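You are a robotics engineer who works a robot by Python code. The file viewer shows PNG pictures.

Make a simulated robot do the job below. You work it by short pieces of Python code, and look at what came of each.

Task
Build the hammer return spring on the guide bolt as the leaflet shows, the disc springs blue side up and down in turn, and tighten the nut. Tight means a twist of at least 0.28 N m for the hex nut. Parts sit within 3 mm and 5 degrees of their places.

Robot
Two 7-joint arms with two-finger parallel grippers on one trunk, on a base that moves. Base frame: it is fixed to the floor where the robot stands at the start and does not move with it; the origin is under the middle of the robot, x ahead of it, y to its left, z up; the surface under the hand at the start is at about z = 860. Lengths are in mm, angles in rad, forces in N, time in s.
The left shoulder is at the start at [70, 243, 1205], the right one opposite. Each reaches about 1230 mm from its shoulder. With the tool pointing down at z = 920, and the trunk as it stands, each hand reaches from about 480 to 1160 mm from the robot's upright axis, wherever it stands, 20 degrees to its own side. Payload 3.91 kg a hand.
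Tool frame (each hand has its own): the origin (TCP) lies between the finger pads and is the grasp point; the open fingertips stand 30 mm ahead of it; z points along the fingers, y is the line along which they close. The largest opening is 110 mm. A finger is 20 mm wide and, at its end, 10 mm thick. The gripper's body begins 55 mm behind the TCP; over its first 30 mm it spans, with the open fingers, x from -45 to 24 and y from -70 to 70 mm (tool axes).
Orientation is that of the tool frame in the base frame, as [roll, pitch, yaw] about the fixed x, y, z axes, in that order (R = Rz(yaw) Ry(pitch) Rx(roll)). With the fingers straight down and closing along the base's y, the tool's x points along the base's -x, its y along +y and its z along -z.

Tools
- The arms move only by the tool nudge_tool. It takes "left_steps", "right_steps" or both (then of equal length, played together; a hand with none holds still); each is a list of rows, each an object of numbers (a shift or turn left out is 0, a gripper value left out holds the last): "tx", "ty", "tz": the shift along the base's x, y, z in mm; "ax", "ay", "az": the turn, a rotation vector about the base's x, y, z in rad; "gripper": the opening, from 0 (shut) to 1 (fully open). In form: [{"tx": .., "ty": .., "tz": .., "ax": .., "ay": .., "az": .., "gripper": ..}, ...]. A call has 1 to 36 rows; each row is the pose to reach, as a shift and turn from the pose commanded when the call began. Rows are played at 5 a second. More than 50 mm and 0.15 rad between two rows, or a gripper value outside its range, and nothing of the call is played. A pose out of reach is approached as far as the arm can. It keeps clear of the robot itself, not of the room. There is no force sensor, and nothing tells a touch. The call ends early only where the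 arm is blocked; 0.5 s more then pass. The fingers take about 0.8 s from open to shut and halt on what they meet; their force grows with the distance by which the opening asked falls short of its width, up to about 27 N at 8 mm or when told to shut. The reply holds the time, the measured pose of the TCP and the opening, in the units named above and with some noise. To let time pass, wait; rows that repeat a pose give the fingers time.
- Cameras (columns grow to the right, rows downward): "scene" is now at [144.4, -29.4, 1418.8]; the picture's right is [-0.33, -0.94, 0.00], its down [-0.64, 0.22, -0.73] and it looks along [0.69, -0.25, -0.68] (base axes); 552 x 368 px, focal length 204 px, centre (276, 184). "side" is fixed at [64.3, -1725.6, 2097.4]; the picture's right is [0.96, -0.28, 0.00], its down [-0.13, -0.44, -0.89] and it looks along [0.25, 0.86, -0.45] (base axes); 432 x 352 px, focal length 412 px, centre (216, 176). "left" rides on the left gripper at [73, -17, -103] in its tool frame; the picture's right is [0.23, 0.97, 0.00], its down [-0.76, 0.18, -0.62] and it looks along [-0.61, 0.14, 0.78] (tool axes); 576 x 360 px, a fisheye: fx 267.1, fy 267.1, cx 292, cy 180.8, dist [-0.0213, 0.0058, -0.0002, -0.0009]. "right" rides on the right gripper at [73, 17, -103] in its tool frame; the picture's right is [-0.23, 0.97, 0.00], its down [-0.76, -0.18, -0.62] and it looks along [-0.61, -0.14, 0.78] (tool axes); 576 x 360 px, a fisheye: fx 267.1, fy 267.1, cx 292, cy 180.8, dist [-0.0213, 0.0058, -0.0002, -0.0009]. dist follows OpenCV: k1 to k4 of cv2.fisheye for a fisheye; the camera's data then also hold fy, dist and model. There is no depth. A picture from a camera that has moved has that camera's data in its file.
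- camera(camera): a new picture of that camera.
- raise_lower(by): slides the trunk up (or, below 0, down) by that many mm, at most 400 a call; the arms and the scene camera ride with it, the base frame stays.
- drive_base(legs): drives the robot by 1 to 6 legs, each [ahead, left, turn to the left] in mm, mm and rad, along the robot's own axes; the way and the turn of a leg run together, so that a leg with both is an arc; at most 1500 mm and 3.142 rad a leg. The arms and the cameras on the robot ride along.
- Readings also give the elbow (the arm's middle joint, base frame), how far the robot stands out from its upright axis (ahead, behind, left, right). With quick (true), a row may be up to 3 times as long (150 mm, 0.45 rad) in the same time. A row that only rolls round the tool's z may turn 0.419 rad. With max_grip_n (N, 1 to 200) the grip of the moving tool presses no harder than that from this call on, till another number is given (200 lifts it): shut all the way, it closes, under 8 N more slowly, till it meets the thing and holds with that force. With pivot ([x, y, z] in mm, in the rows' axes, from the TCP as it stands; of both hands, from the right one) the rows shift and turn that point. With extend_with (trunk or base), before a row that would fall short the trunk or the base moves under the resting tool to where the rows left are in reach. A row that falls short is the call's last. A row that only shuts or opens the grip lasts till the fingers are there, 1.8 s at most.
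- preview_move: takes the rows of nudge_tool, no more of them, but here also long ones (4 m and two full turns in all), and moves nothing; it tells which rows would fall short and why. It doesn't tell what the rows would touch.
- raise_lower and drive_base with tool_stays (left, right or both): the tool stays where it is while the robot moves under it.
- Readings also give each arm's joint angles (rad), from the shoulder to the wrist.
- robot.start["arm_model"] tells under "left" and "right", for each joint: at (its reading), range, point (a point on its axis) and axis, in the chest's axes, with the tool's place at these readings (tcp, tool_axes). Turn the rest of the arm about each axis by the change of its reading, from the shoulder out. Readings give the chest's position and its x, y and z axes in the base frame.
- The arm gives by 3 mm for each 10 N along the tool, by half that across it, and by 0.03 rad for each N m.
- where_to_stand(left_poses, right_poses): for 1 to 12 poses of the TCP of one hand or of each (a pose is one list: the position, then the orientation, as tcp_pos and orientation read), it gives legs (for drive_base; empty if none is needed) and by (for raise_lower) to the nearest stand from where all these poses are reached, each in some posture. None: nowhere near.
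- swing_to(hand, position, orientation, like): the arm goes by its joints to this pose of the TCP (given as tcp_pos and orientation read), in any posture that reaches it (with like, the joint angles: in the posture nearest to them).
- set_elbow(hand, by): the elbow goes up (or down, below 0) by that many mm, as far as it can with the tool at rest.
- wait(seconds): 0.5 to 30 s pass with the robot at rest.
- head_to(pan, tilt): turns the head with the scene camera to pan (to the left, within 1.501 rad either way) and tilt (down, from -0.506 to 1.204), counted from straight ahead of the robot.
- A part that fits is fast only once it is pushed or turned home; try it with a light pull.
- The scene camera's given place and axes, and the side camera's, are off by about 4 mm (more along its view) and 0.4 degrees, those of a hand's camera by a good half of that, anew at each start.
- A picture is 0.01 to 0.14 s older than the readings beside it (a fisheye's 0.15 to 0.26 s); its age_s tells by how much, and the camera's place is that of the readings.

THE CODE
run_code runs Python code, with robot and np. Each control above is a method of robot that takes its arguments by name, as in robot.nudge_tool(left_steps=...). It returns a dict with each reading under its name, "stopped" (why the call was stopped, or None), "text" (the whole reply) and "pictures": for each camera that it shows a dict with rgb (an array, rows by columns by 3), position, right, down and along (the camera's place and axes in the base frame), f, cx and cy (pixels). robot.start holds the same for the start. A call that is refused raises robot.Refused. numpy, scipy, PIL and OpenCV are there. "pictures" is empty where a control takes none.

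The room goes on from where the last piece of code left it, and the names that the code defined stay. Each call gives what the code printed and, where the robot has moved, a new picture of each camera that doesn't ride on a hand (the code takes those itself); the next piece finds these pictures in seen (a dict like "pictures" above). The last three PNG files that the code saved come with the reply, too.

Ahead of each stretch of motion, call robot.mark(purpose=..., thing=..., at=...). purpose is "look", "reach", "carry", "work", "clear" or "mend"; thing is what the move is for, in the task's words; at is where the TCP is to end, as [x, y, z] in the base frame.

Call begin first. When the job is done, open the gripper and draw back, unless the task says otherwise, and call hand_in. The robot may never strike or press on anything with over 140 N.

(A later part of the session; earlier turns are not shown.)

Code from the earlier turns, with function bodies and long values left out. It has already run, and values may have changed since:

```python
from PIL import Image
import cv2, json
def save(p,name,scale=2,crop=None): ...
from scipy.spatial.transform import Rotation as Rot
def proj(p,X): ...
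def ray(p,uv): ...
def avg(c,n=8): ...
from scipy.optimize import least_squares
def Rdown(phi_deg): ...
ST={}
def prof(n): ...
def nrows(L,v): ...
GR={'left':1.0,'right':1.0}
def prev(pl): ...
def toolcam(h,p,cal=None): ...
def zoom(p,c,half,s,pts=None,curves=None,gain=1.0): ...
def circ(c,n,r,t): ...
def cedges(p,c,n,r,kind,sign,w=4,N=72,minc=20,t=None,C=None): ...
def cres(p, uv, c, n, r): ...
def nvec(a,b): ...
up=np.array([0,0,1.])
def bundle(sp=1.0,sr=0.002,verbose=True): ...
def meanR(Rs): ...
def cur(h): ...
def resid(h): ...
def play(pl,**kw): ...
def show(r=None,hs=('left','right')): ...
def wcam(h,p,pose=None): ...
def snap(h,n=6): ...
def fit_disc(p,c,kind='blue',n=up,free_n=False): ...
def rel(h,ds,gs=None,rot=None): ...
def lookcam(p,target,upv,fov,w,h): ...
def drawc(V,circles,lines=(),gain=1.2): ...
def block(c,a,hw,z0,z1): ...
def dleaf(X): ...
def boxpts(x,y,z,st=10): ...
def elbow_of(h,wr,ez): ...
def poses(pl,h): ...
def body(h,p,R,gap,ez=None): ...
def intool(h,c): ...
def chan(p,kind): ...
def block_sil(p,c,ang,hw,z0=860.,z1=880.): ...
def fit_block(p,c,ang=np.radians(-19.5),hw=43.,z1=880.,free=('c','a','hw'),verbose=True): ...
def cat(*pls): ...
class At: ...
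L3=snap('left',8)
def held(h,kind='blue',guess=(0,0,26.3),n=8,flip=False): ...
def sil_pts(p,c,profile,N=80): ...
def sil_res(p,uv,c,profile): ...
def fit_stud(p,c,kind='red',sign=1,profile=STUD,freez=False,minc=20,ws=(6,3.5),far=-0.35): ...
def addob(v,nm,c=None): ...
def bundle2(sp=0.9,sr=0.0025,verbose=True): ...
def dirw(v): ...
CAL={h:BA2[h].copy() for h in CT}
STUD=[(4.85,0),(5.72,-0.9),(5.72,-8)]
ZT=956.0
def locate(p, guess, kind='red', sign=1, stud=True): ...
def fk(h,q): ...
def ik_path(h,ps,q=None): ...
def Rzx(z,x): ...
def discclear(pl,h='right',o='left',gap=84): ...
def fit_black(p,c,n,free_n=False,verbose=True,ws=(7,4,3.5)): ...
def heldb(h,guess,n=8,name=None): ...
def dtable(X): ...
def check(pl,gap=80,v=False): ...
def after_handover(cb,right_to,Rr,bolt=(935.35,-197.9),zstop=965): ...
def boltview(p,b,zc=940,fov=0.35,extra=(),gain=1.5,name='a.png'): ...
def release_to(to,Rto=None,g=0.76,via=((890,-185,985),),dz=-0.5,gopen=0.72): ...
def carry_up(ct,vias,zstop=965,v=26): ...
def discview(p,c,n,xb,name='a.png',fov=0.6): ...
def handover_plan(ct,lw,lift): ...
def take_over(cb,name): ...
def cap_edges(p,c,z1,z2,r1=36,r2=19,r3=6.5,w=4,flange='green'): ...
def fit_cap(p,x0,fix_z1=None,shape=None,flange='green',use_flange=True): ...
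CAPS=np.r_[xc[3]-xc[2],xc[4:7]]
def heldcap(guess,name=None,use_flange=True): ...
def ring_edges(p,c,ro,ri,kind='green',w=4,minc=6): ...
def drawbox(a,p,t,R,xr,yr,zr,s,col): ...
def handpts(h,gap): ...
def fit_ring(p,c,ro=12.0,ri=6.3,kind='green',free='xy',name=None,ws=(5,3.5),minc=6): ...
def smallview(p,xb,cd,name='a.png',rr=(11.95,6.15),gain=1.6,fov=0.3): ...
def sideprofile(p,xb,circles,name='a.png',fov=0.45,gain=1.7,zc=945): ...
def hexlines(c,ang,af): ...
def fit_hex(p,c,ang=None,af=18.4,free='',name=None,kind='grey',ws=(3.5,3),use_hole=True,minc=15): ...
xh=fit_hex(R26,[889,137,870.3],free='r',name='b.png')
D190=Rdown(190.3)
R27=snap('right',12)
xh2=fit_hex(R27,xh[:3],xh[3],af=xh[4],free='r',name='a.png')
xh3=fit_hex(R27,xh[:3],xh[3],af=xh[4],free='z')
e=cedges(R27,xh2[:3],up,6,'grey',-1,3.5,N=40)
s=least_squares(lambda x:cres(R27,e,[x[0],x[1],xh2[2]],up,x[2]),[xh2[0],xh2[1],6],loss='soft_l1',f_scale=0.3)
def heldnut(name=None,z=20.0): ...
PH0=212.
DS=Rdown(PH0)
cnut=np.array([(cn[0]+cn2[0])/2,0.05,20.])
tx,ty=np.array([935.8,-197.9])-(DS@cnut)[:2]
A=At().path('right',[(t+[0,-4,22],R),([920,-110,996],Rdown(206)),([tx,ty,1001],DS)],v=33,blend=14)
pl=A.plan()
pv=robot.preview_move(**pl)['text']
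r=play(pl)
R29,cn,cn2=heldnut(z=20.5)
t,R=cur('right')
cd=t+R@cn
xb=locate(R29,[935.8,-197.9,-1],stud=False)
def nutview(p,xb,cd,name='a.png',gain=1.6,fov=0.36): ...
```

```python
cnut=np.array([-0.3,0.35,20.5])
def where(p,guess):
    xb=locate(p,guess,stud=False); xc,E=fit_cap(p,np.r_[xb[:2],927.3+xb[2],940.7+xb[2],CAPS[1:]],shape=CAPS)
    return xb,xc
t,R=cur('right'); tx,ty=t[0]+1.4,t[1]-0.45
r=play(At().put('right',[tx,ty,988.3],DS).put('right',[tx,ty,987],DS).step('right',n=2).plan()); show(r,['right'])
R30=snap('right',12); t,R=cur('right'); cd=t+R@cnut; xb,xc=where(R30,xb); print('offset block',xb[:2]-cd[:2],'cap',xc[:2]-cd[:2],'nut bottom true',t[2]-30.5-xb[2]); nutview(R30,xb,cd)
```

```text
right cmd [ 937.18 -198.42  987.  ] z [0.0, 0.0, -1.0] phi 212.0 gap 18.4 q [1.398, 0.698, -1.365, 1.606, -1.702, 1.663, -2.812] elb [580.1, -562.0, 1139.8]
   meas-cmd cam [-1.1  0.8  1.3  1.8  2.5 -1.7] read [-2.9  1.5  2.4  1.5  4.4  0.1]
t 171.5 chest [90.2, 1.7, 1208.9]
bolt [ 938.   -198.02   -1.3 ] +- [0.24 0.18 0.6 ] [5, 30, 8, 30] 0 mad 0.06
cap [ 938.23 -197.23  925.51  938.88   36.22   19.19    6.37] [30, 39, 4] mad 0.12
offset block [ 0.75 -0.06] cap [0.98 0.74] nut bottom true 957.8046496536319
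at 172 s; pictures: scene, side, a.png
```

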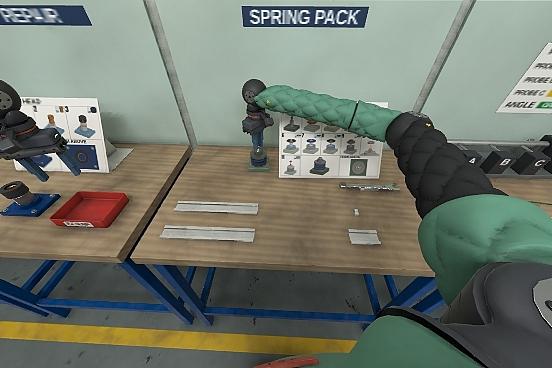

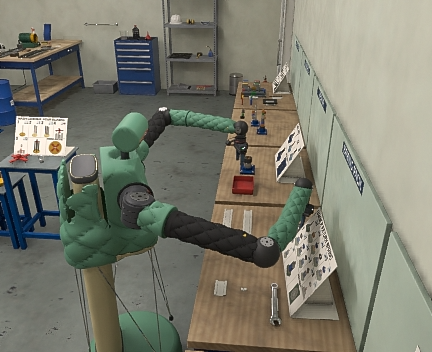

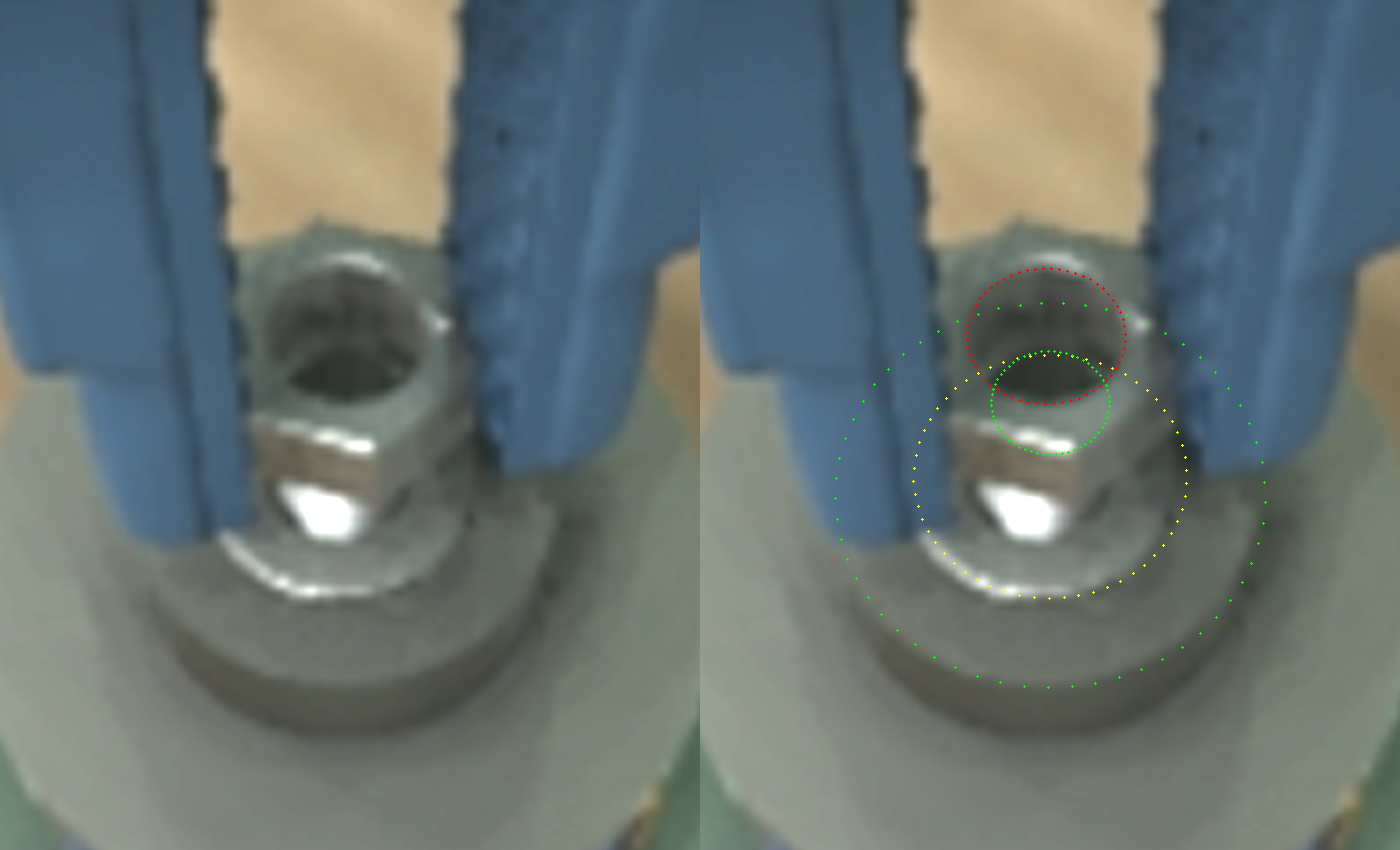

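```python
t,R=cur('right'); tx,ty=t[0]+0.55,t[1]+0.25
r=play(At().put('right',[tx,ty,986],DS).put('right',[tx,ty,984],DS).put('right',[tx,ty,982],DS).step('right',n=2).plan()); show(r,['right'])
R31=snap('right',12); t,R=cur('right'); cd=t+R@cnut; xb,xc=where(R31,xb); print('offset block',xb[:2]-cd[:2],'cap',xc[:2]-cd[:2],'nut bottom true',t[2]-30.5-xb[2],t[2]-30.5-(xc[3]-940.3)); nutview(R31,xb,cd)
```

```text
right cmd [ 937.73 -198.17  982.  ] z [0.0, 0.0, -1.0] phi 212.0 gap 18.6 q [1.395, 0.698, -1.368, 1.606, -1.705, 1.66, -2.813] elb [580.5, -560.6, 1140.9]
   meas-cmd cam [-2.3 -1.   1.3 -0.3  4.5  1.2] read [-4.1 -0.4  1.7  1.8  5.8  0.1]
t 172.9 chest [90.0, 1.7, 1208.9]
bolt [ 939.9  -197.32   -1.03] +- [0.23 0.17 0.52] [6, 30, 8, 30] 0 mad 0.06
cap [ 939.56 -196.78  926.56  939.93   36.22   19.19    6.37] [32, 32, 0] mad 0.15
offset block [2.1 0.4] cap [1.76 0.93] nut bottom true 952.5251166742729 951.8726006298516
at 173 s; pictures: scene, side, a.png
```

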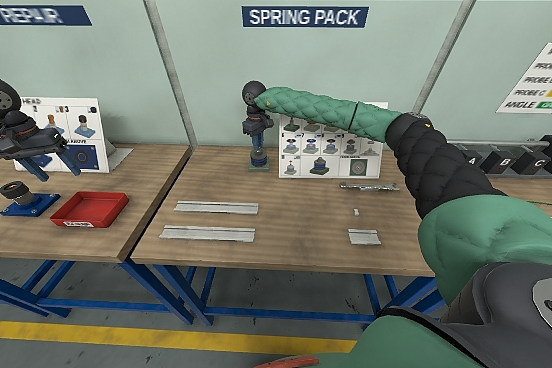

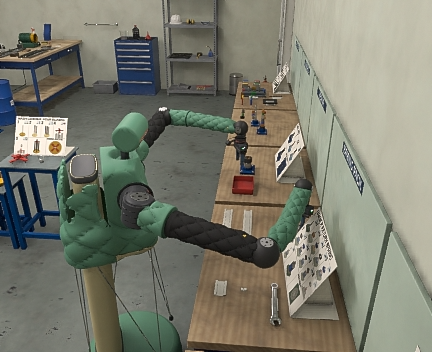

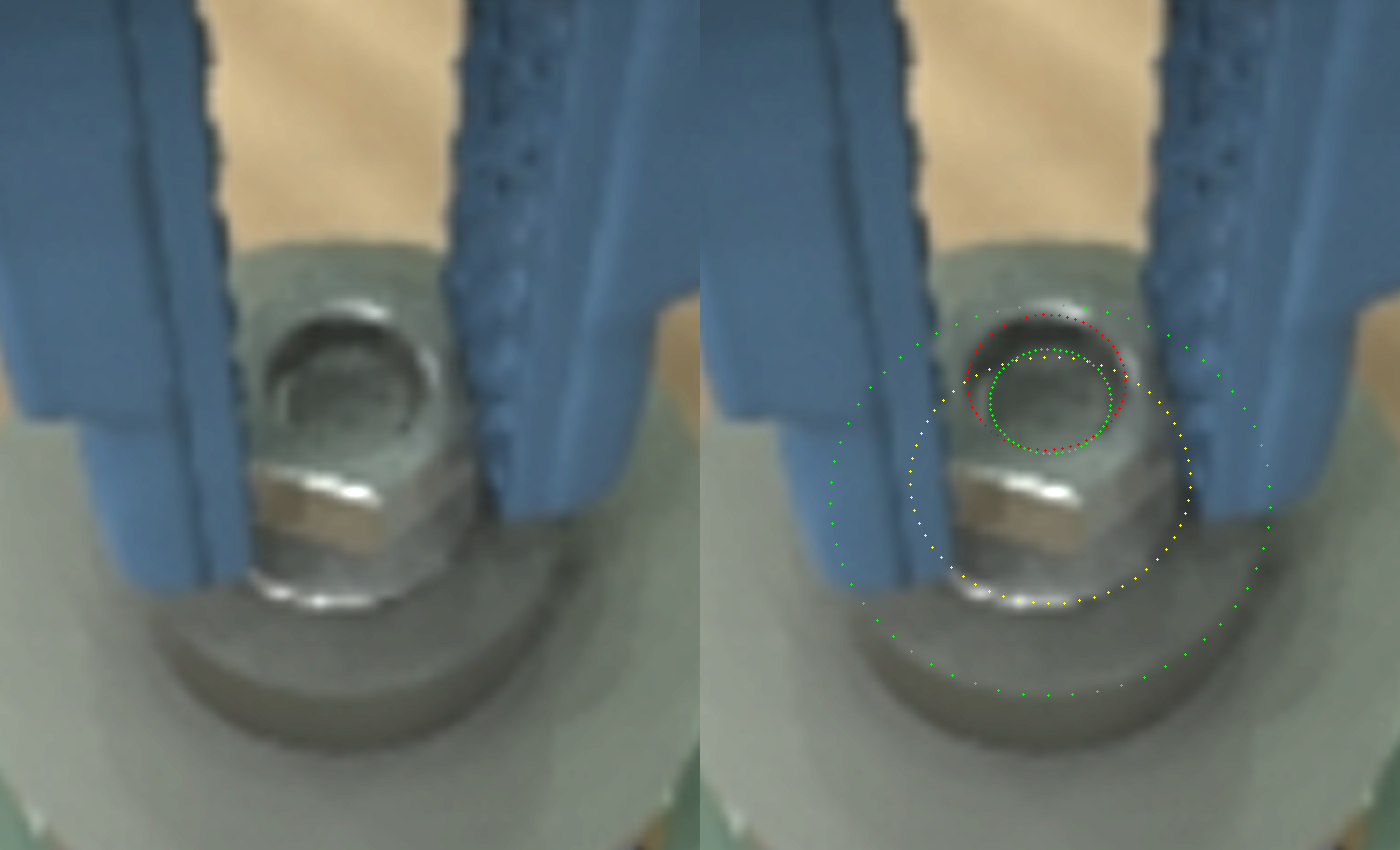

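```python
def hexpts(c,ang,af): return np.array([np.array(c,float)+af/np.sqrt(3)*np.array([np.cos(ang+np.pi/6+k*np.pi/3),np.sin(ang+np.pi/6+k*np.pi/3),0]) for k in range(7)])
ims=[]
L3w=wcam('left',L3['raw'],L3['pose']); cD,_,_,_=fit_disc(L3w,[910,42,860.5]); zt=cD[2]-3; print('table',zt)
for hgt in(8,10.8):
    x=fit_hex(L3w,[888.5+(10.8-hgt)*0.4,138+(10.8-hgt)*0.9,zt+hgt],np.radians(41),free='r')
    s=14; c=proj(L3w,x[:3]-[0,0,4]); a,(x0,y0)=zoom(L3w,c,25,s,gain=1.7); a=a.copy()
    for z,col in((x[2],(255,0,0)),(zt,(0,255,0))):
        uv=(proj(L3w,hexpts([x[0],x[1],z],x[3],x[4]))-[x0,y0]+.5)*s; cv2.polylines(a,[uv.round().astype(np.int32)],False,col,1)
    ims.append(a)
ims2=[]
for zt_,hgt in((20.5,10.3),(23,8)):
    q=toolcam('right',R29,CAL['right']); uvc=proj(q,cnut); d=ray(q,uvc); c=q['position']+d*(zt_-q['position'][2])/d[2]; print(c)
    s=14; a,(x0,y0)=zoom(q,uvc+[0,-4],25,s,gain=1.9); a=a.copy()
    for z,col in((zt_,(255,0,0)),(zt_+hgt,(0,255,0))):
        uv=(proj(q,hexpts([c[0],c[1],z],np.pi/2,19))-[x0,y0]+.5)*s; cv2.polylines(a,[uv.round().astype(np.int32)],False,col,1)
    ims2.append(a)
Image.fromarray(np.vstack([np.hstack(ims),np.hstack(ims2)])).save('a.png')
```

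```text
fit blue [910.79  41.75 860.33] n [-0.0, 0.0, 1.0] pts 72 36 rms 0.16
table 857.3344800614836
hex [889.53 139.21 865.33] flat normal 40.9 af 18.89 [7, 8, 8, 8, 8, 5] mad 0.16
hex [888.32 136.66 868.13] flat normal 40.9 af 18.47 [7, 8, 8, 8, 8, 5] mad 0.16
[-0.3   0.35 20.5 ]
[-1.77  0.01 23.  ]
at 173 s; pictures: a.png
```

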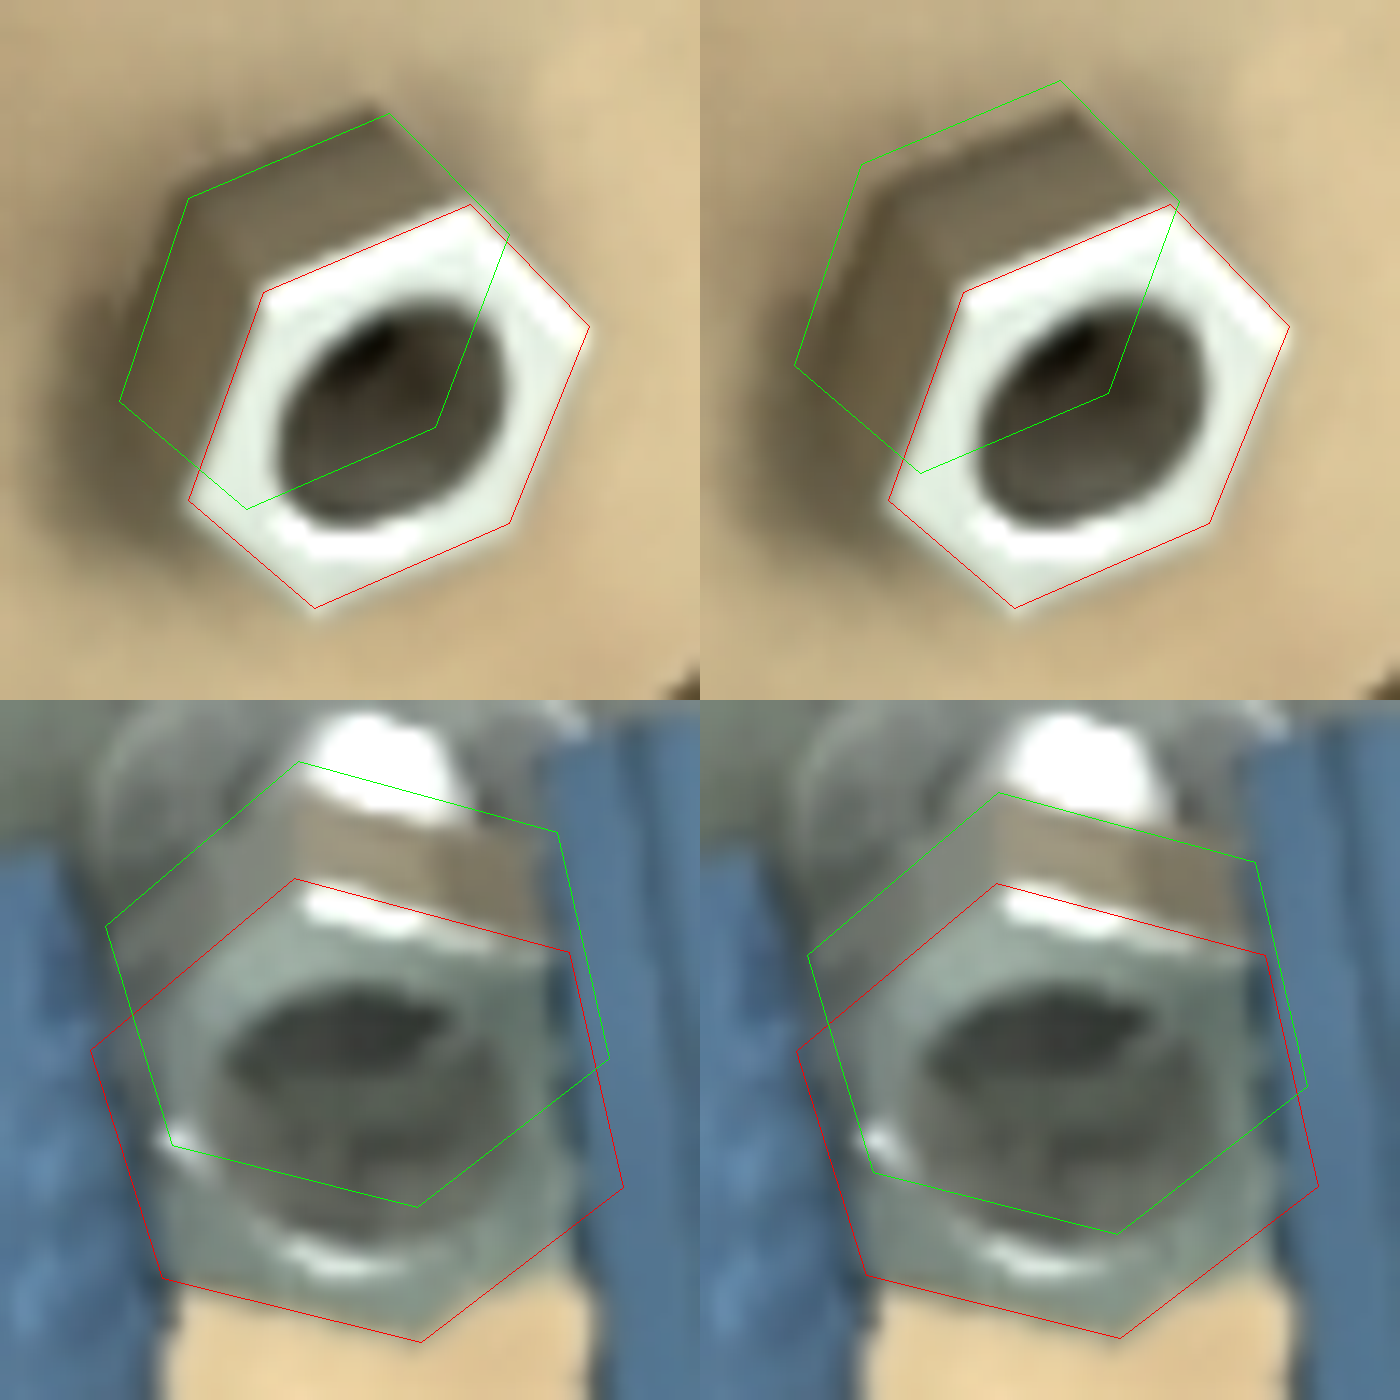

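```python
cnut=np.array([-1.4,0.05,22.3]); BR_=np.array([937.2,-198.2]); tx,ty=BR_-(DS@cnut)[:2]; print(tx,ty)
r=play(At().put('right',[tx,ty,981.5],DS).put('right',[tx,ty,979.5],DS).step('right',n=2).plan()); show(r,['right'])
R32=snap('right',12); t,R=cur('right'); cd=t+R@cnut; xb,xc=where(R32,[937.5,-198,-1]); print('offset block',xb[:2]-cd[:2],'cap',xc[:2]-cd[:2],'nut top true',t[2]-22.3-xb[2],t[2]-22.3-(xc[3]-940.3)); nutview(R32,xb,cd)
```

```text
936.0392286285927 -198.9842893747343
right cmd [ 936.04 -198.98  979.5 ] z [0.0, 0.0, -1.0] phi 212.0 gap 18.6 q [1.393, 0.702, -1.367, 1.611, -1.71, 1.655, -2.81] elb [581.1, -563.5, 1141.1]
   meas-cmd cam [-1.9 -0.7  4.4  0.6 -1.6  0.5] read [-2.7  0.4  4.2  0.2 -1.1  0.1]
t 173.8 chest [90.6, 1.9, 1209.0]
bolt [ 937.67 -198.19   -3.32] +- [0.23 0.17 0.53] [6, 30, 8, 30] 0 mad 0.05
cap [ 938.   -197.49  923.61  936.98   36.22   19.19    6.37] [32, 31, 0] mad 0.18
offset block [0.47 0.01] cap [0.8  0.71] nut top true 960.5162193557743 960.520030268178
at 174 s; pictures: scene, side, a.png
```

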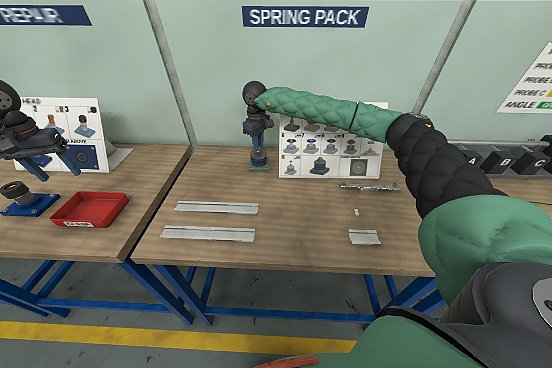

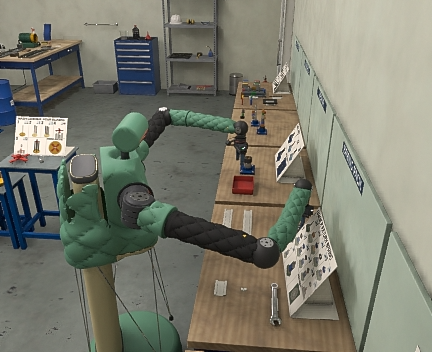

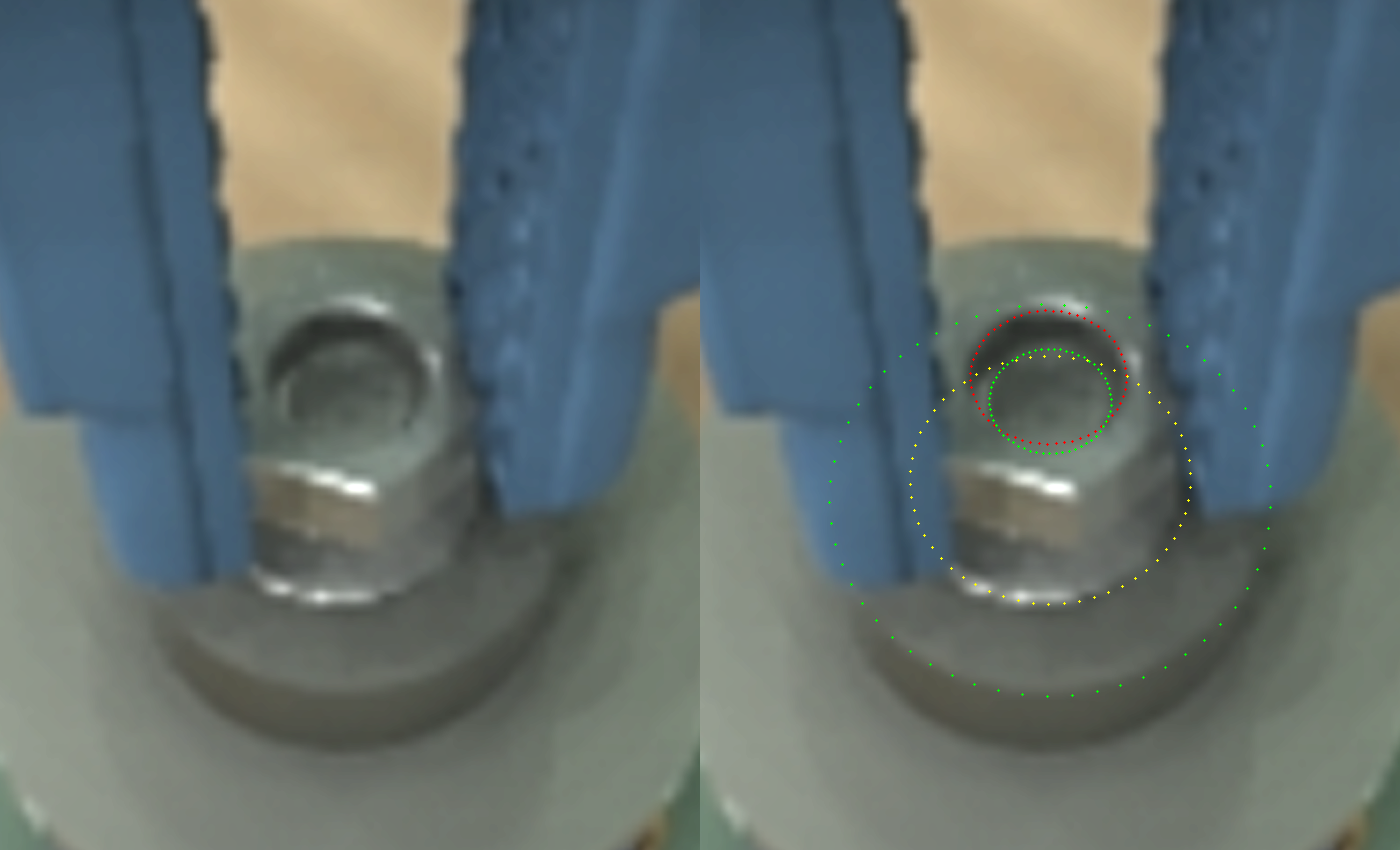

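```python
def stroke(dphi,dz=0.,step=0.36,piv=None,g=None,shift=(0,0),A=None):
    # roll about the vertical through piv (world xy); dphi in degrees, negative = clockwise
    A=A or At(); t,R=A.pose['right']; piv=t[:2].copy() if piv is None else np.array(piv,float)
    n=nrows(abs(np.radians(dphi)),step); p0,R0=cur('right')
    base=A.rows['right'][-1]['az'] if A.rows['right'] else 0.
    for u in prof(n):
        a=np.radians(dphi)*u; Q=Rot.from_rotvec([0,0,a]).as_matrix()
        p=np.r_[piv+(Q[:2,:2]@(t[:2]-piv))+np.array(shift)*u,t[2]+dz*u]
        A.put('right',p,Q@R,g); A.rows['right'][-1].update(ax=0.,ay=0.,az=float(base+a))
    return A
A=stroke(-240,0,0.26,BR_); A.rows['right']+= [dict(A.rows['right'][-1])]*2; pl=A.plan(); o=check(pl,20); print(o[:,5].round(),o[:,6].round()); prev(pl)
```

```text
clear L leaf hand/arm 634/679 wall 411 table hand/arm 190/362 | R leaf 22/51 wall 58 table 90/161 | between 356
   right end q [ 1.25  0.66 -1.16  1.6  -1.82  1.78  1.35] elbow [ 578. -545. 1086.] j7 range -2.75 1.35 j4 max 1.61
[26. 24. 22. 27. 28. 23. 24. 34. 30. 33. 36. 32. 30. 29. 23. 24. 28. 28. 26. 25. 25. 25.] [54. 54. 54. 54. 54. 54. 54. 54. 54. 53. 53. 53. 52. 52. 51. 51. 51. 51. 51. 51. 51. 51.]
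22 rows: every row is in reach
at 174 s; pictures: scene, side
```

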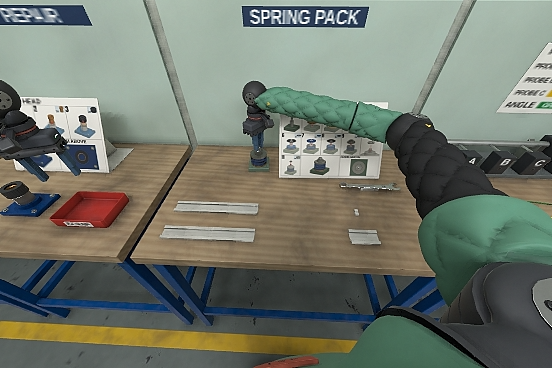

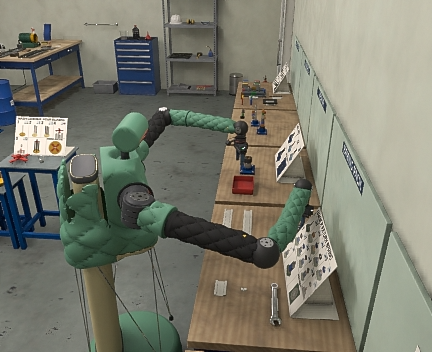

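```python
import inspect
print(pl.keys() if isinstance(pl,dict) else type(pl))
print(pl)
print(cur('right'), GR)
```

```text
dict_keys(['right_steps'])
{'right_steps': [{'tx': -0.04680721580723457, 'ty': 0.07418096350349401, 'tz': 0.0, 'ax': 0.0, 'ay': 0.0, 'az': -0.06262310937388292, 'gripper': 0.05}, {'tx': -0.12605423214301936, 'ty': 0.2305928278358067, 'tz': 0.0, 'ax': 0.0, 'ay': 0.0, 'az': -0.18786932812164875, 'gripper': 0.05}, {'tx': -0.20682353255494945, 'ty': 0.4806708992483948, 'tz': 0.0, 'ax': 0.0, 'ay': 0.0, 'az': -0.3757386562432975, 'gripper': 0.05}, {'tx': -0.2394028117638527, 'ty': 0.8291475599508829, 'tz': 0.0, 'ax': 0.0, 'ay': 0.0, 'az': -0.6262310937388292, 'gripper': 0.05}, {'tx': -0.18458454372807864, 'ty': 1.1748242151905401, 'tz': 0.0, 'ax': 0.0, 'ay': 0.0, 'az': -0.8767235312343609, 'gripper': 0.05}, {'tx': -0.04579043285275475, 'ty': 1.4961240553312791, 'tz': 0.0, 'ax': 0.0, 'ay': 0.0, 'az': -1.1272159687298924, 'gripper': 0.05}, {'tx': 0.1683161238302091, 'ty': 1.7729918484627092, 'tz': 0.0, 'ax': 0.0, 'ay': 0.0, 'az': -1.3777084062254241, 'gripper': 0.05}, {'tx': 0.4443707977052327, 'ty': 1.9881457689937463, 'tz': 0.0, 'ax': 0.0, 'ay': 0.0, 'az': -1.6282008437209559, 'gripper': 0.05}, {'tx': 0.765142517315553, 'ty': 2.128156112848643, 'tz': 0.0, 'ax': 0.0, 'ay': 0.0, 'az': -1.8786932812164874, 'gripper': 0.05}, {'tx': 1.1106090155344646, 'ty': 2.1842835668841474, 'tz': 0.0, 'ax': 0.0, 'ay': 0.0, 'az': -2.129185718712019, 'gripper': 0.05}, {'tx': 1.4592066005280913, 'ty': 2.1530247085441943, 'tz': 0.0, 'ax': 0.0, 'ay': 0.0, 'az': -2.379678156207551, 'gripper': 0.05}, {'tx': 1.7891761409898663, 'ty': 2.036330686179724, 'tz': 0.0, 'ax': 0.0, 'ay': 0.0, 'az': -2.6301705937030824, 'gripper': 0.05}, {'tx': 2.0799212505211244, 'ty': 1.841485430215556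, 'tz': 0.0, 'ax': 0.0, 'ay': 0.0, 'az': -2.8806630311986146, 'gripper': 0.05}, {'tx': 2.3132938945761907, 'ty': 1.5806509971073126, 'tz': 0.0, 'ax': 0.0, 'ay': 0.0, 'az': -3.131155468694146, 'gripper': 0.05}, {'tx': 2.4747271736008543, 'ty': 1.2701084252891235, 'tz': 0.0, 'ax': 0.0, 'ay': 0.0, 'az': -3.3816479061896776, 'gripper': 0.05}, {'tx': 2.554144575115629, 'ty': 0.929241488164422, 'tz': 0.0, 'ax': 0.0, 'ay': 0.0, 'az': -3.6321403436852093, 'gripper': 0.05}, {'tx': 2.551756098146484, 'ty': 0.6179719373490684, 'tz': 0.0, 'ax': 0.0, 'ay': 0.0, 'az': -3.854800288125682, 'gripper': 0.05}, {'tx': 2.504760452506048, 'ty': 0.38907633106370554, 'tz': 0.0, 'ax': 0.0, 'ay': 0.0, 'az': -4.021795246456037, 'gripper': 0.05}, {'tx': 2.4525318841008357, 'ty': 0.242205637802698, 'tz': 0.0, 'ax': 0.0, 'ay': 0.0, 'az': -4.133125218676272, 'gripper': 0.05}, {'tx': 2.420371579549169, 'ty': 0.1711765664769871, 'tz': 0.0, 'ax': 0.0, 'ay': 0.0, 'az': -4.1887902047863905, 'gripper': 0.05}, {'tx': 2.420371579549169, 'ty': 0.1711765664769871, 'tz': 0.0, 'ax': 0.0, 'ay': 0.0, 'az': -4.1887902047863905, 'gripper': 0.05}, {'tx': 2.420371579549169, 'ty': 0.1711765664769871, 'tz': 0.0, 'ax': 0.0, 'ay': 0.0, 'az': -4.1887902047863905, 'gripper': 0.05}]}
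(array([ 936.04, -198.98,  979.5 ]), array([[-0.85, -0.53,  0.  ],
       [-0.53,  0.85,  0.  ],
       [ 0.  ,  0.  , -1.  ]])) {'left': 0.6, 'right': 0.05}
at 174 s; pictures: none, as the robot has not moved
```

```python
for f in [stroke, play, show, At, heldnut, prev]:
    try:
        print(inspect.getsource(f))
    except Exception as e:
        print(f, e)
p=snap('right'); save(p,'a.png',2)
print(ST)
```

```text
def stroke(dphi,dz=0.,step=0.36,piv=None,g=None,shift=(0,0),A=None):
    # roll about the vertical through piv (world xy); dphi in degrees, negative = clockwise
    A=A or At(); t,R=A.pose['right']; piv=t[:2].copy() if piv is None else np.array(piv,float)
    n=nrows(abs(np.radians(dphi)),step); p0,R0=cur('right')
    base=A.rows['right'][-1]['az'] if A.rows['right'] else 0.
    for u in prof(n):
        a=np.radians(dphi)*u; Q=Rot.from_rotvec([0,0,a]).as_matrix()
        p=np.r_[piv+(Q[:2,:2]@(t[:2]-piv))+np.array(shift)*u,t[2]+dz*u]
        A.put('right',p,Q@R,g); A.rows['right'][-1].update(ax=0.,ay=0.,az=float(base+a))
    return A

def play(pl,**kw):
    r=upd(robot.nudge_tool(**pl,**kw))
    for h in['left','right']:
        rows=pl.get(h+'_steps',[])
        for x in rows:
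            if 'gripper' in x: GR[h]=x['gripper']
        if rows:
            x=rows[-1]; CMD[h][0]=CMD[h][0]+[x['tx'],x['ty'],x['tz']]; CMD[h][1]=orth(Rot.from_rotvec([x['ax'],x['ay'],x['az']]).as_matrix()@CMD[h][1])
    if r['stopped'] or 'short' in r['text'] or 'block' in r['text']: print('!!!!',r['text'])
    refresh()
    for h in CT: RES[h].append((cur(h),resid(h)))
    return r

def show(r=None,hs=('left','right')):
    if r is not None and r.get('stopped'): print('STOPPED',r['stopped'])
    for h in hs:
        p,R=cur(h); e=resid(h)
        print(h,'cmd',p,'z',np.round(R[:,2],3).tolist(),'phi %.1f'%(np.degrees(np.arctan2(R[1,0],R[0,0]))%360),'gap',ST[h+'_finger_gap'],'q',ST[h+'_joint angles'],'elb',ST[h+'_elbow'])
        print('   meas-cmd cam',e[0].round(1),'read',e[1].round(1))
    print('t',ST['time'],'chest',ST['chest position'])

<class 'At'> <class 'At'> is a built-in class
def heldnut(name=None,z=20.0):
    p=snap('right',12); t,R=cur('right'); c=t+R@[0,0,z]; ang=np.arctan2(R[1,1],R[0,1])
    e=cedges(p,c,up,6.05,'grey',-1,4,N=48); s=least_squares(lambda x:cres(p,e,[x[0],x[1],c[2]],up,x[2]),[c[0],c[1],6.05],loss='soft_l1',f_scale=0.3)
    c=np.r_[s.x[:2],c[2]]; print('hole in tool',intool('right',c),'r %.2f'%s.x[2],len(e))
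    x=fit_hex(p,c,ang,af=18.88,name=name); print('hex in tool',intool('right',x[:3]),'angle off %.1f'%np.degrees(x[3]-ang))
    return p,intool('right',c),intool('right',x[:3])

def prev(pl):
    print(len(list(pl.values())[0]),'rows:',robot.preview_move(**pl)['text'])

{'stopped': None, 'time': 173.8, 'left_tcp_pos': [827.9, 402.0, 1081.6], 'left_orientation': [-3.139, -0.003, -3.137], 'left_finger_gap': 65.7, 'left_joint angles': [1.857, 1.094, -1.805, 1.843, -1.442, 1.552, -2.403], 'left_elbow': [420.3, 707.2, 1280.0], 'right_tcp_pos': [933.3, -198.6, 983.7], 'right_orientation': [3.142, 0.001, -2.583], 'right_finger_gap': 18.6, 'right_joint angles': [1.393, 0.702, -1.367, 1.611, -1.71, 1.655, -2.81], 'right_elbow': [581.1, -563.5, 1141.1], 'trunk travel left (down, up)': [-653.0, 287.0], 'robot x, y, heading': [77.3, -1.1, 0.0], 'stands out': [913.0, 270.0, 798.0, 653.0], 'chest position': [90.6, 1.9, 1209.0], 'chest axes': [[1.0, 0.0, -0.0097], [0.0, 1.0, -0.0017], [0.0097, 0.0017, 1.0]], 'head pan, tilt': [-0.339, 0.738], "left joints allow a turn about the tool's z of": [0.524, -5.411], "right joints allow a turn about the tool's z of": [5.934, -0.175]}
at 174 s; pictures: a.png
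```

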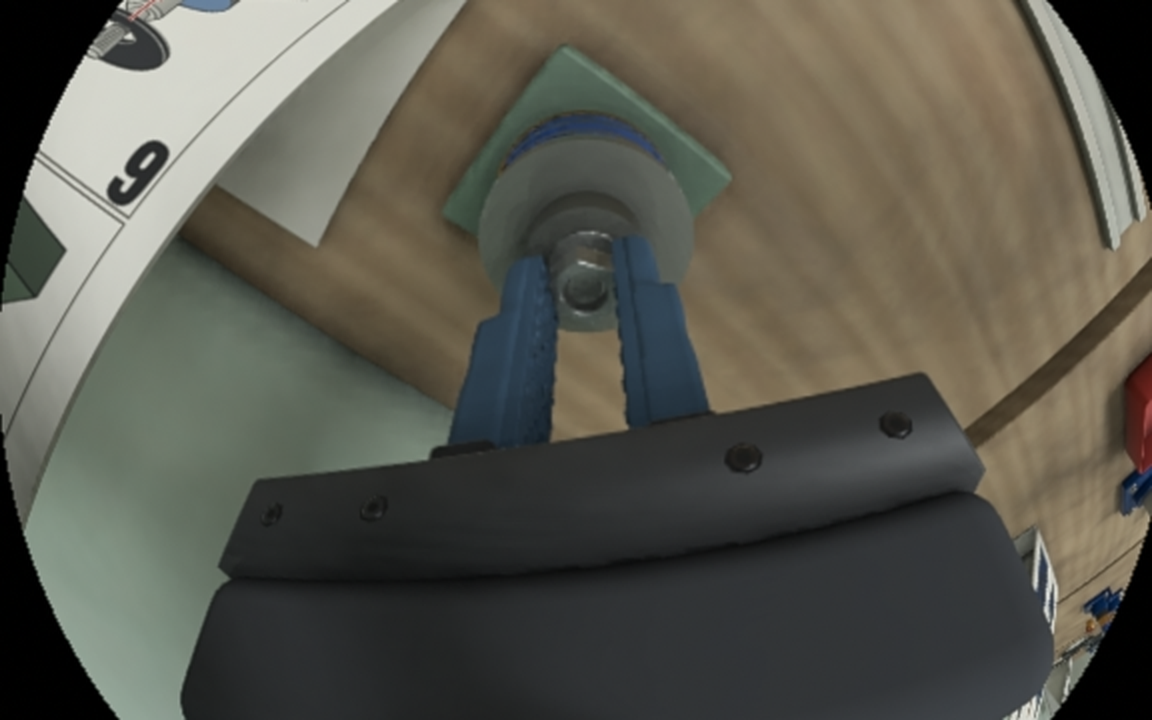

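```python
ps=avg('scene',8); save(ps,'a.png',2.5)
pl_=avg('left',6); save(pl_,'b.png',2)
import os; print([f for f in os.listdir('.') if f.endswith('png')])
```

```text
['a.png', 'c.png', 'b.png']
at 174 s; pictures: a.png, b.png
```

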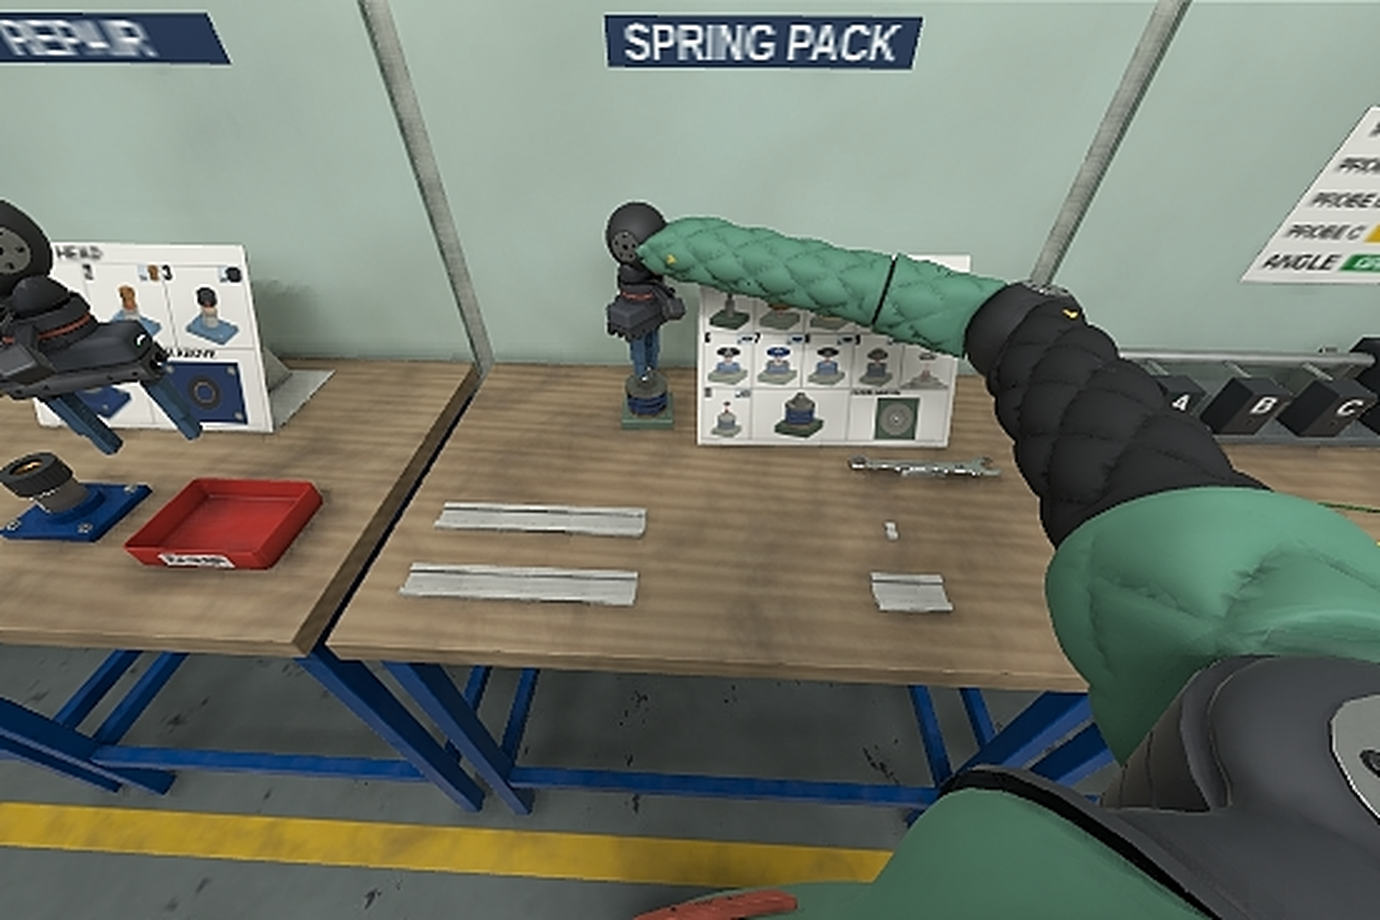

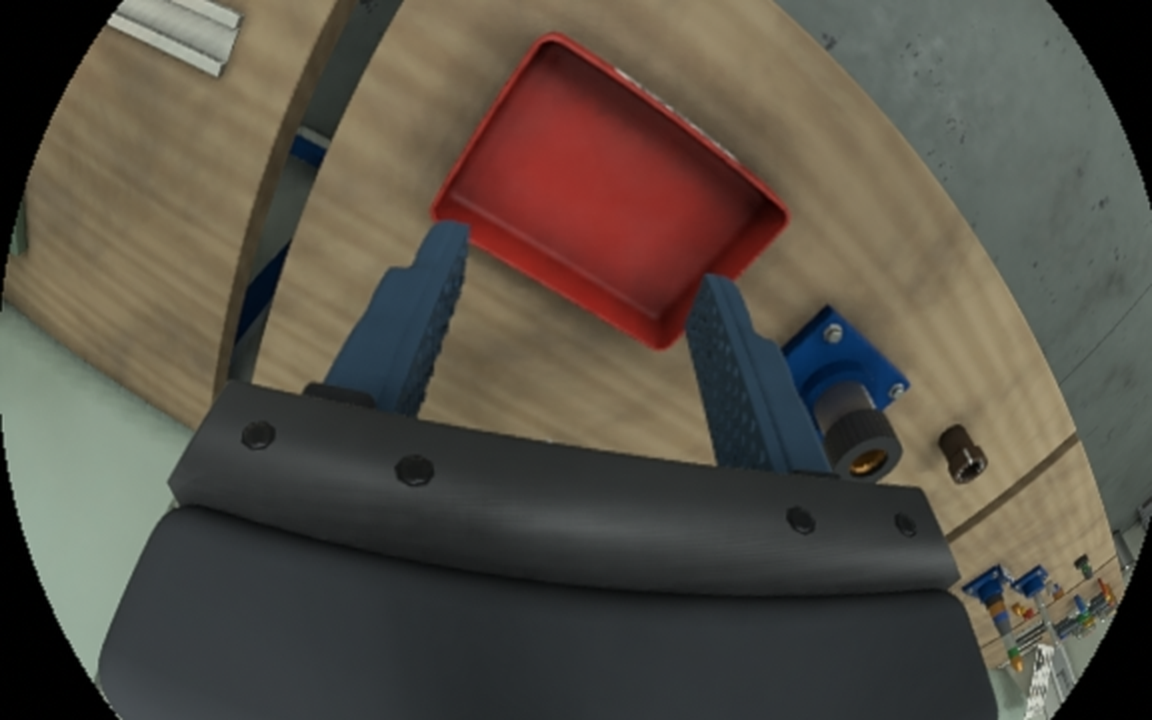

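```python
p0=snap('right',10); xb0=locate(p0,[937.2,-198.2,-3],stud=False)
robot.mark(purpose='work',thing='hex nut',at=[936,-198,980])
try:
    r=play(pl); show(r,['right'])
    p=snap('right',10); save(p,'a.png',2)
    xb=locate(p,[937.2,-198.2,-3],stud=False)
except robot.Refused as e:
    print('refused',e)
```

```text
bolt [ 937.73 -198.18   -3.49] +- [0.23 0.17 0.53] [5, 30, 8, 30] 0 mad 0.04
right cmd [ 938.46 -198.81  979.5 ] z [0.0, 0.0, -1.0] phi 332.0 gap 18.6 q [1.234, 0.656, -1.131, 1.604, -1.84, 1.791, 1.346] elb [577.0, -544.9, 1076.9]
   meas-cmd cam [-0.6  0.2  3.8  2.2 -2.4 -1.3] read [-0.8  1.1  2.1  1.8 -2.1 -0.3]
t 178.3 chest [92.6, 3.1, 1208.5]
bolt [ 936.18 -197.88   -2.53] +- [0.44 0.18 0.51] [0, 3, 11, 30] 0 mad 0.12
at 178 s; pictures: scene, side, a.png
```

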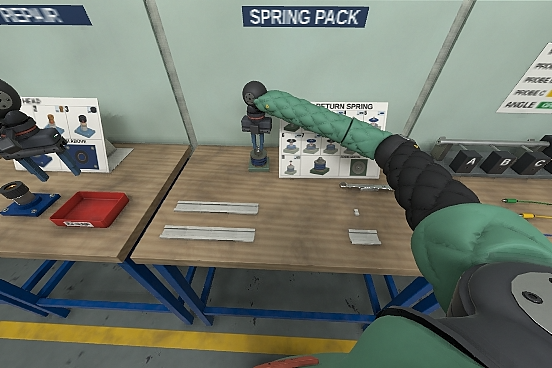

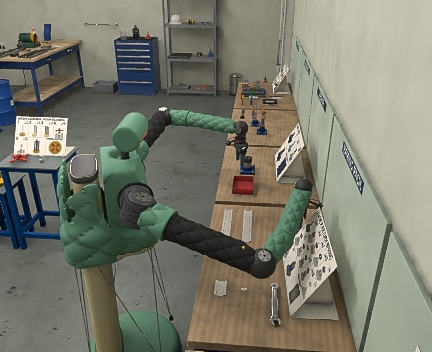

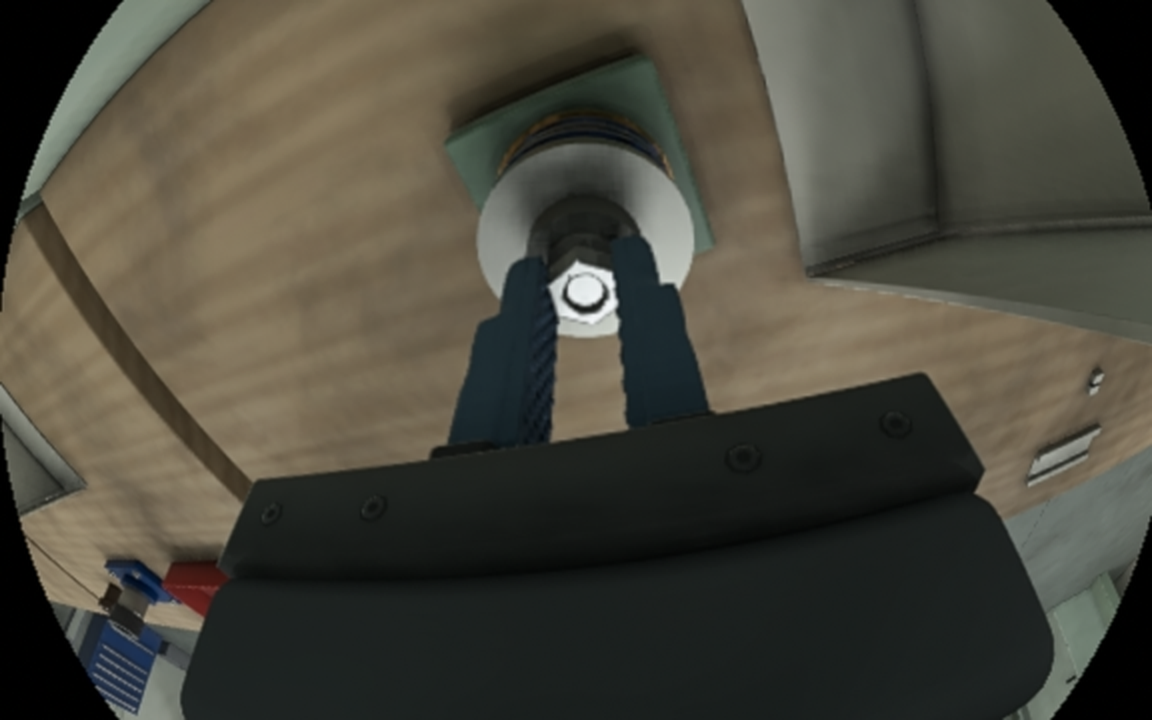

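```python
pA=p
a0,_=zoom(p0,np.array([292.,143]),40,10,gain=1.8); a1,_=zoom(pA,np.array([292.,143]),40,10,gain=1.0)
Image.fromarray(np.hstack([a0,a1])).save('a.png')
print(CAPS, ZT, STUD)
```

```text
[13.36 36.22 19.19  6.37] 956.0 [(4.85, 0), (5.72, -0.9), (5.72, -8)]
at 178 s; pictures: a.png
```

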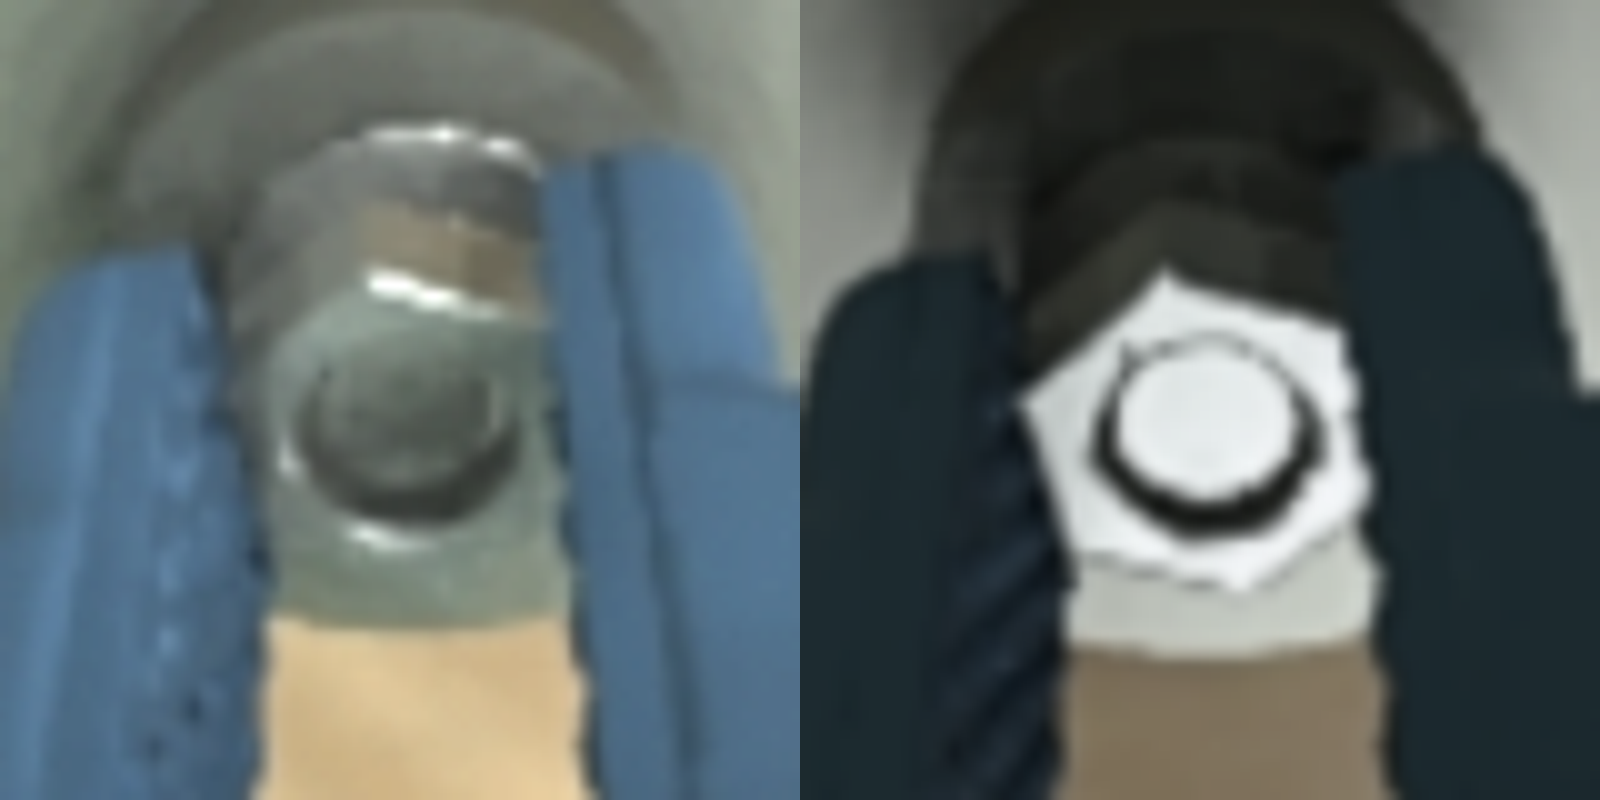

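```python
t,R=cur('right')
def nut_depth(p,z=22.3,c0=None):
    t,R=cur('right'); c=t+R@[-1.9,0.05,z] if c0 is None else np.array(c0,float)
    x=fit_hex(p,c,np.arctan2(R[1,1],R[0,1]),af=18.88,free='z',name='a.png')
    print('hex in tool',intool('right',x[:3]))
    return x
x=nut_depth(pA)
x2=fit_hex(pA,t+R@[-1.9,0.05,22.3],np.arctan2(R[1,1],R[0,1]),af=18.88); print(intool('right',x2[:3]))
# stud top
for zz in (17.5,18.5,19.5,20.5):
    c=np.r_[x2[:2],x2[2]-(zz-15.5)]
    e=cedges(pA,c,up,4.85,'grey',1,2,N=48)
    s=least_squares(lambda y:cres(pA,e,[y[0],y[1],c[2]],up,y[2]),[c[0],c[1],4.85],loss='soft_l1',f_scale=0.3)
    print(zz-15.5,len(e),s.x,'off from nut axis in tool',R.T@np.r_[s.x[:2]-x2[:2],0])
xb,xc=where(pA,[936.5,-198,-2.5])
```

```text
hex [ 933.9  -195.05  949.83] flat normal 0.7 af 18.88 [8, 8, 8, 8, 8, 8] mad 0.19
hex in tool [-5.79 -1.18 29.67]
hex [ 937.15 -197.97  957.2 ] flat normal 1.1 af 18.47 [8, 8, 8, 8, 8, 8] mad 0.44
[-1.55 -0.13 22.3 ]
2.0 48 [ 936.92 -197.92    4.85] off from nut axis in tool [-0.23  0.06  0.  ]
3.0 27 [ 936.45 -197.49    4.91] off from nut axis in tool [-0.85 -0.1   0.  ]
4.0 14 [ 935.86 -197.      5.02] off from nut axis in tool [-1.6  -0.25  0.  ]
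5.0 9 [ 935.4  -196.65    5.1 ] off from nut axis in tool [-2.16 -0.35  0.  ]
bolt [ 936.18 -197.87   -2.57] +- [0.44 0.18 0.52] [0, 3, 11, 30] 0 mad 0.12
cap [ 936.02 -197.29  925.52  938.88   36.22   19.19    6.37] [30, 18, 7] mad 0.31
at 178 s; pictures: a.png
```

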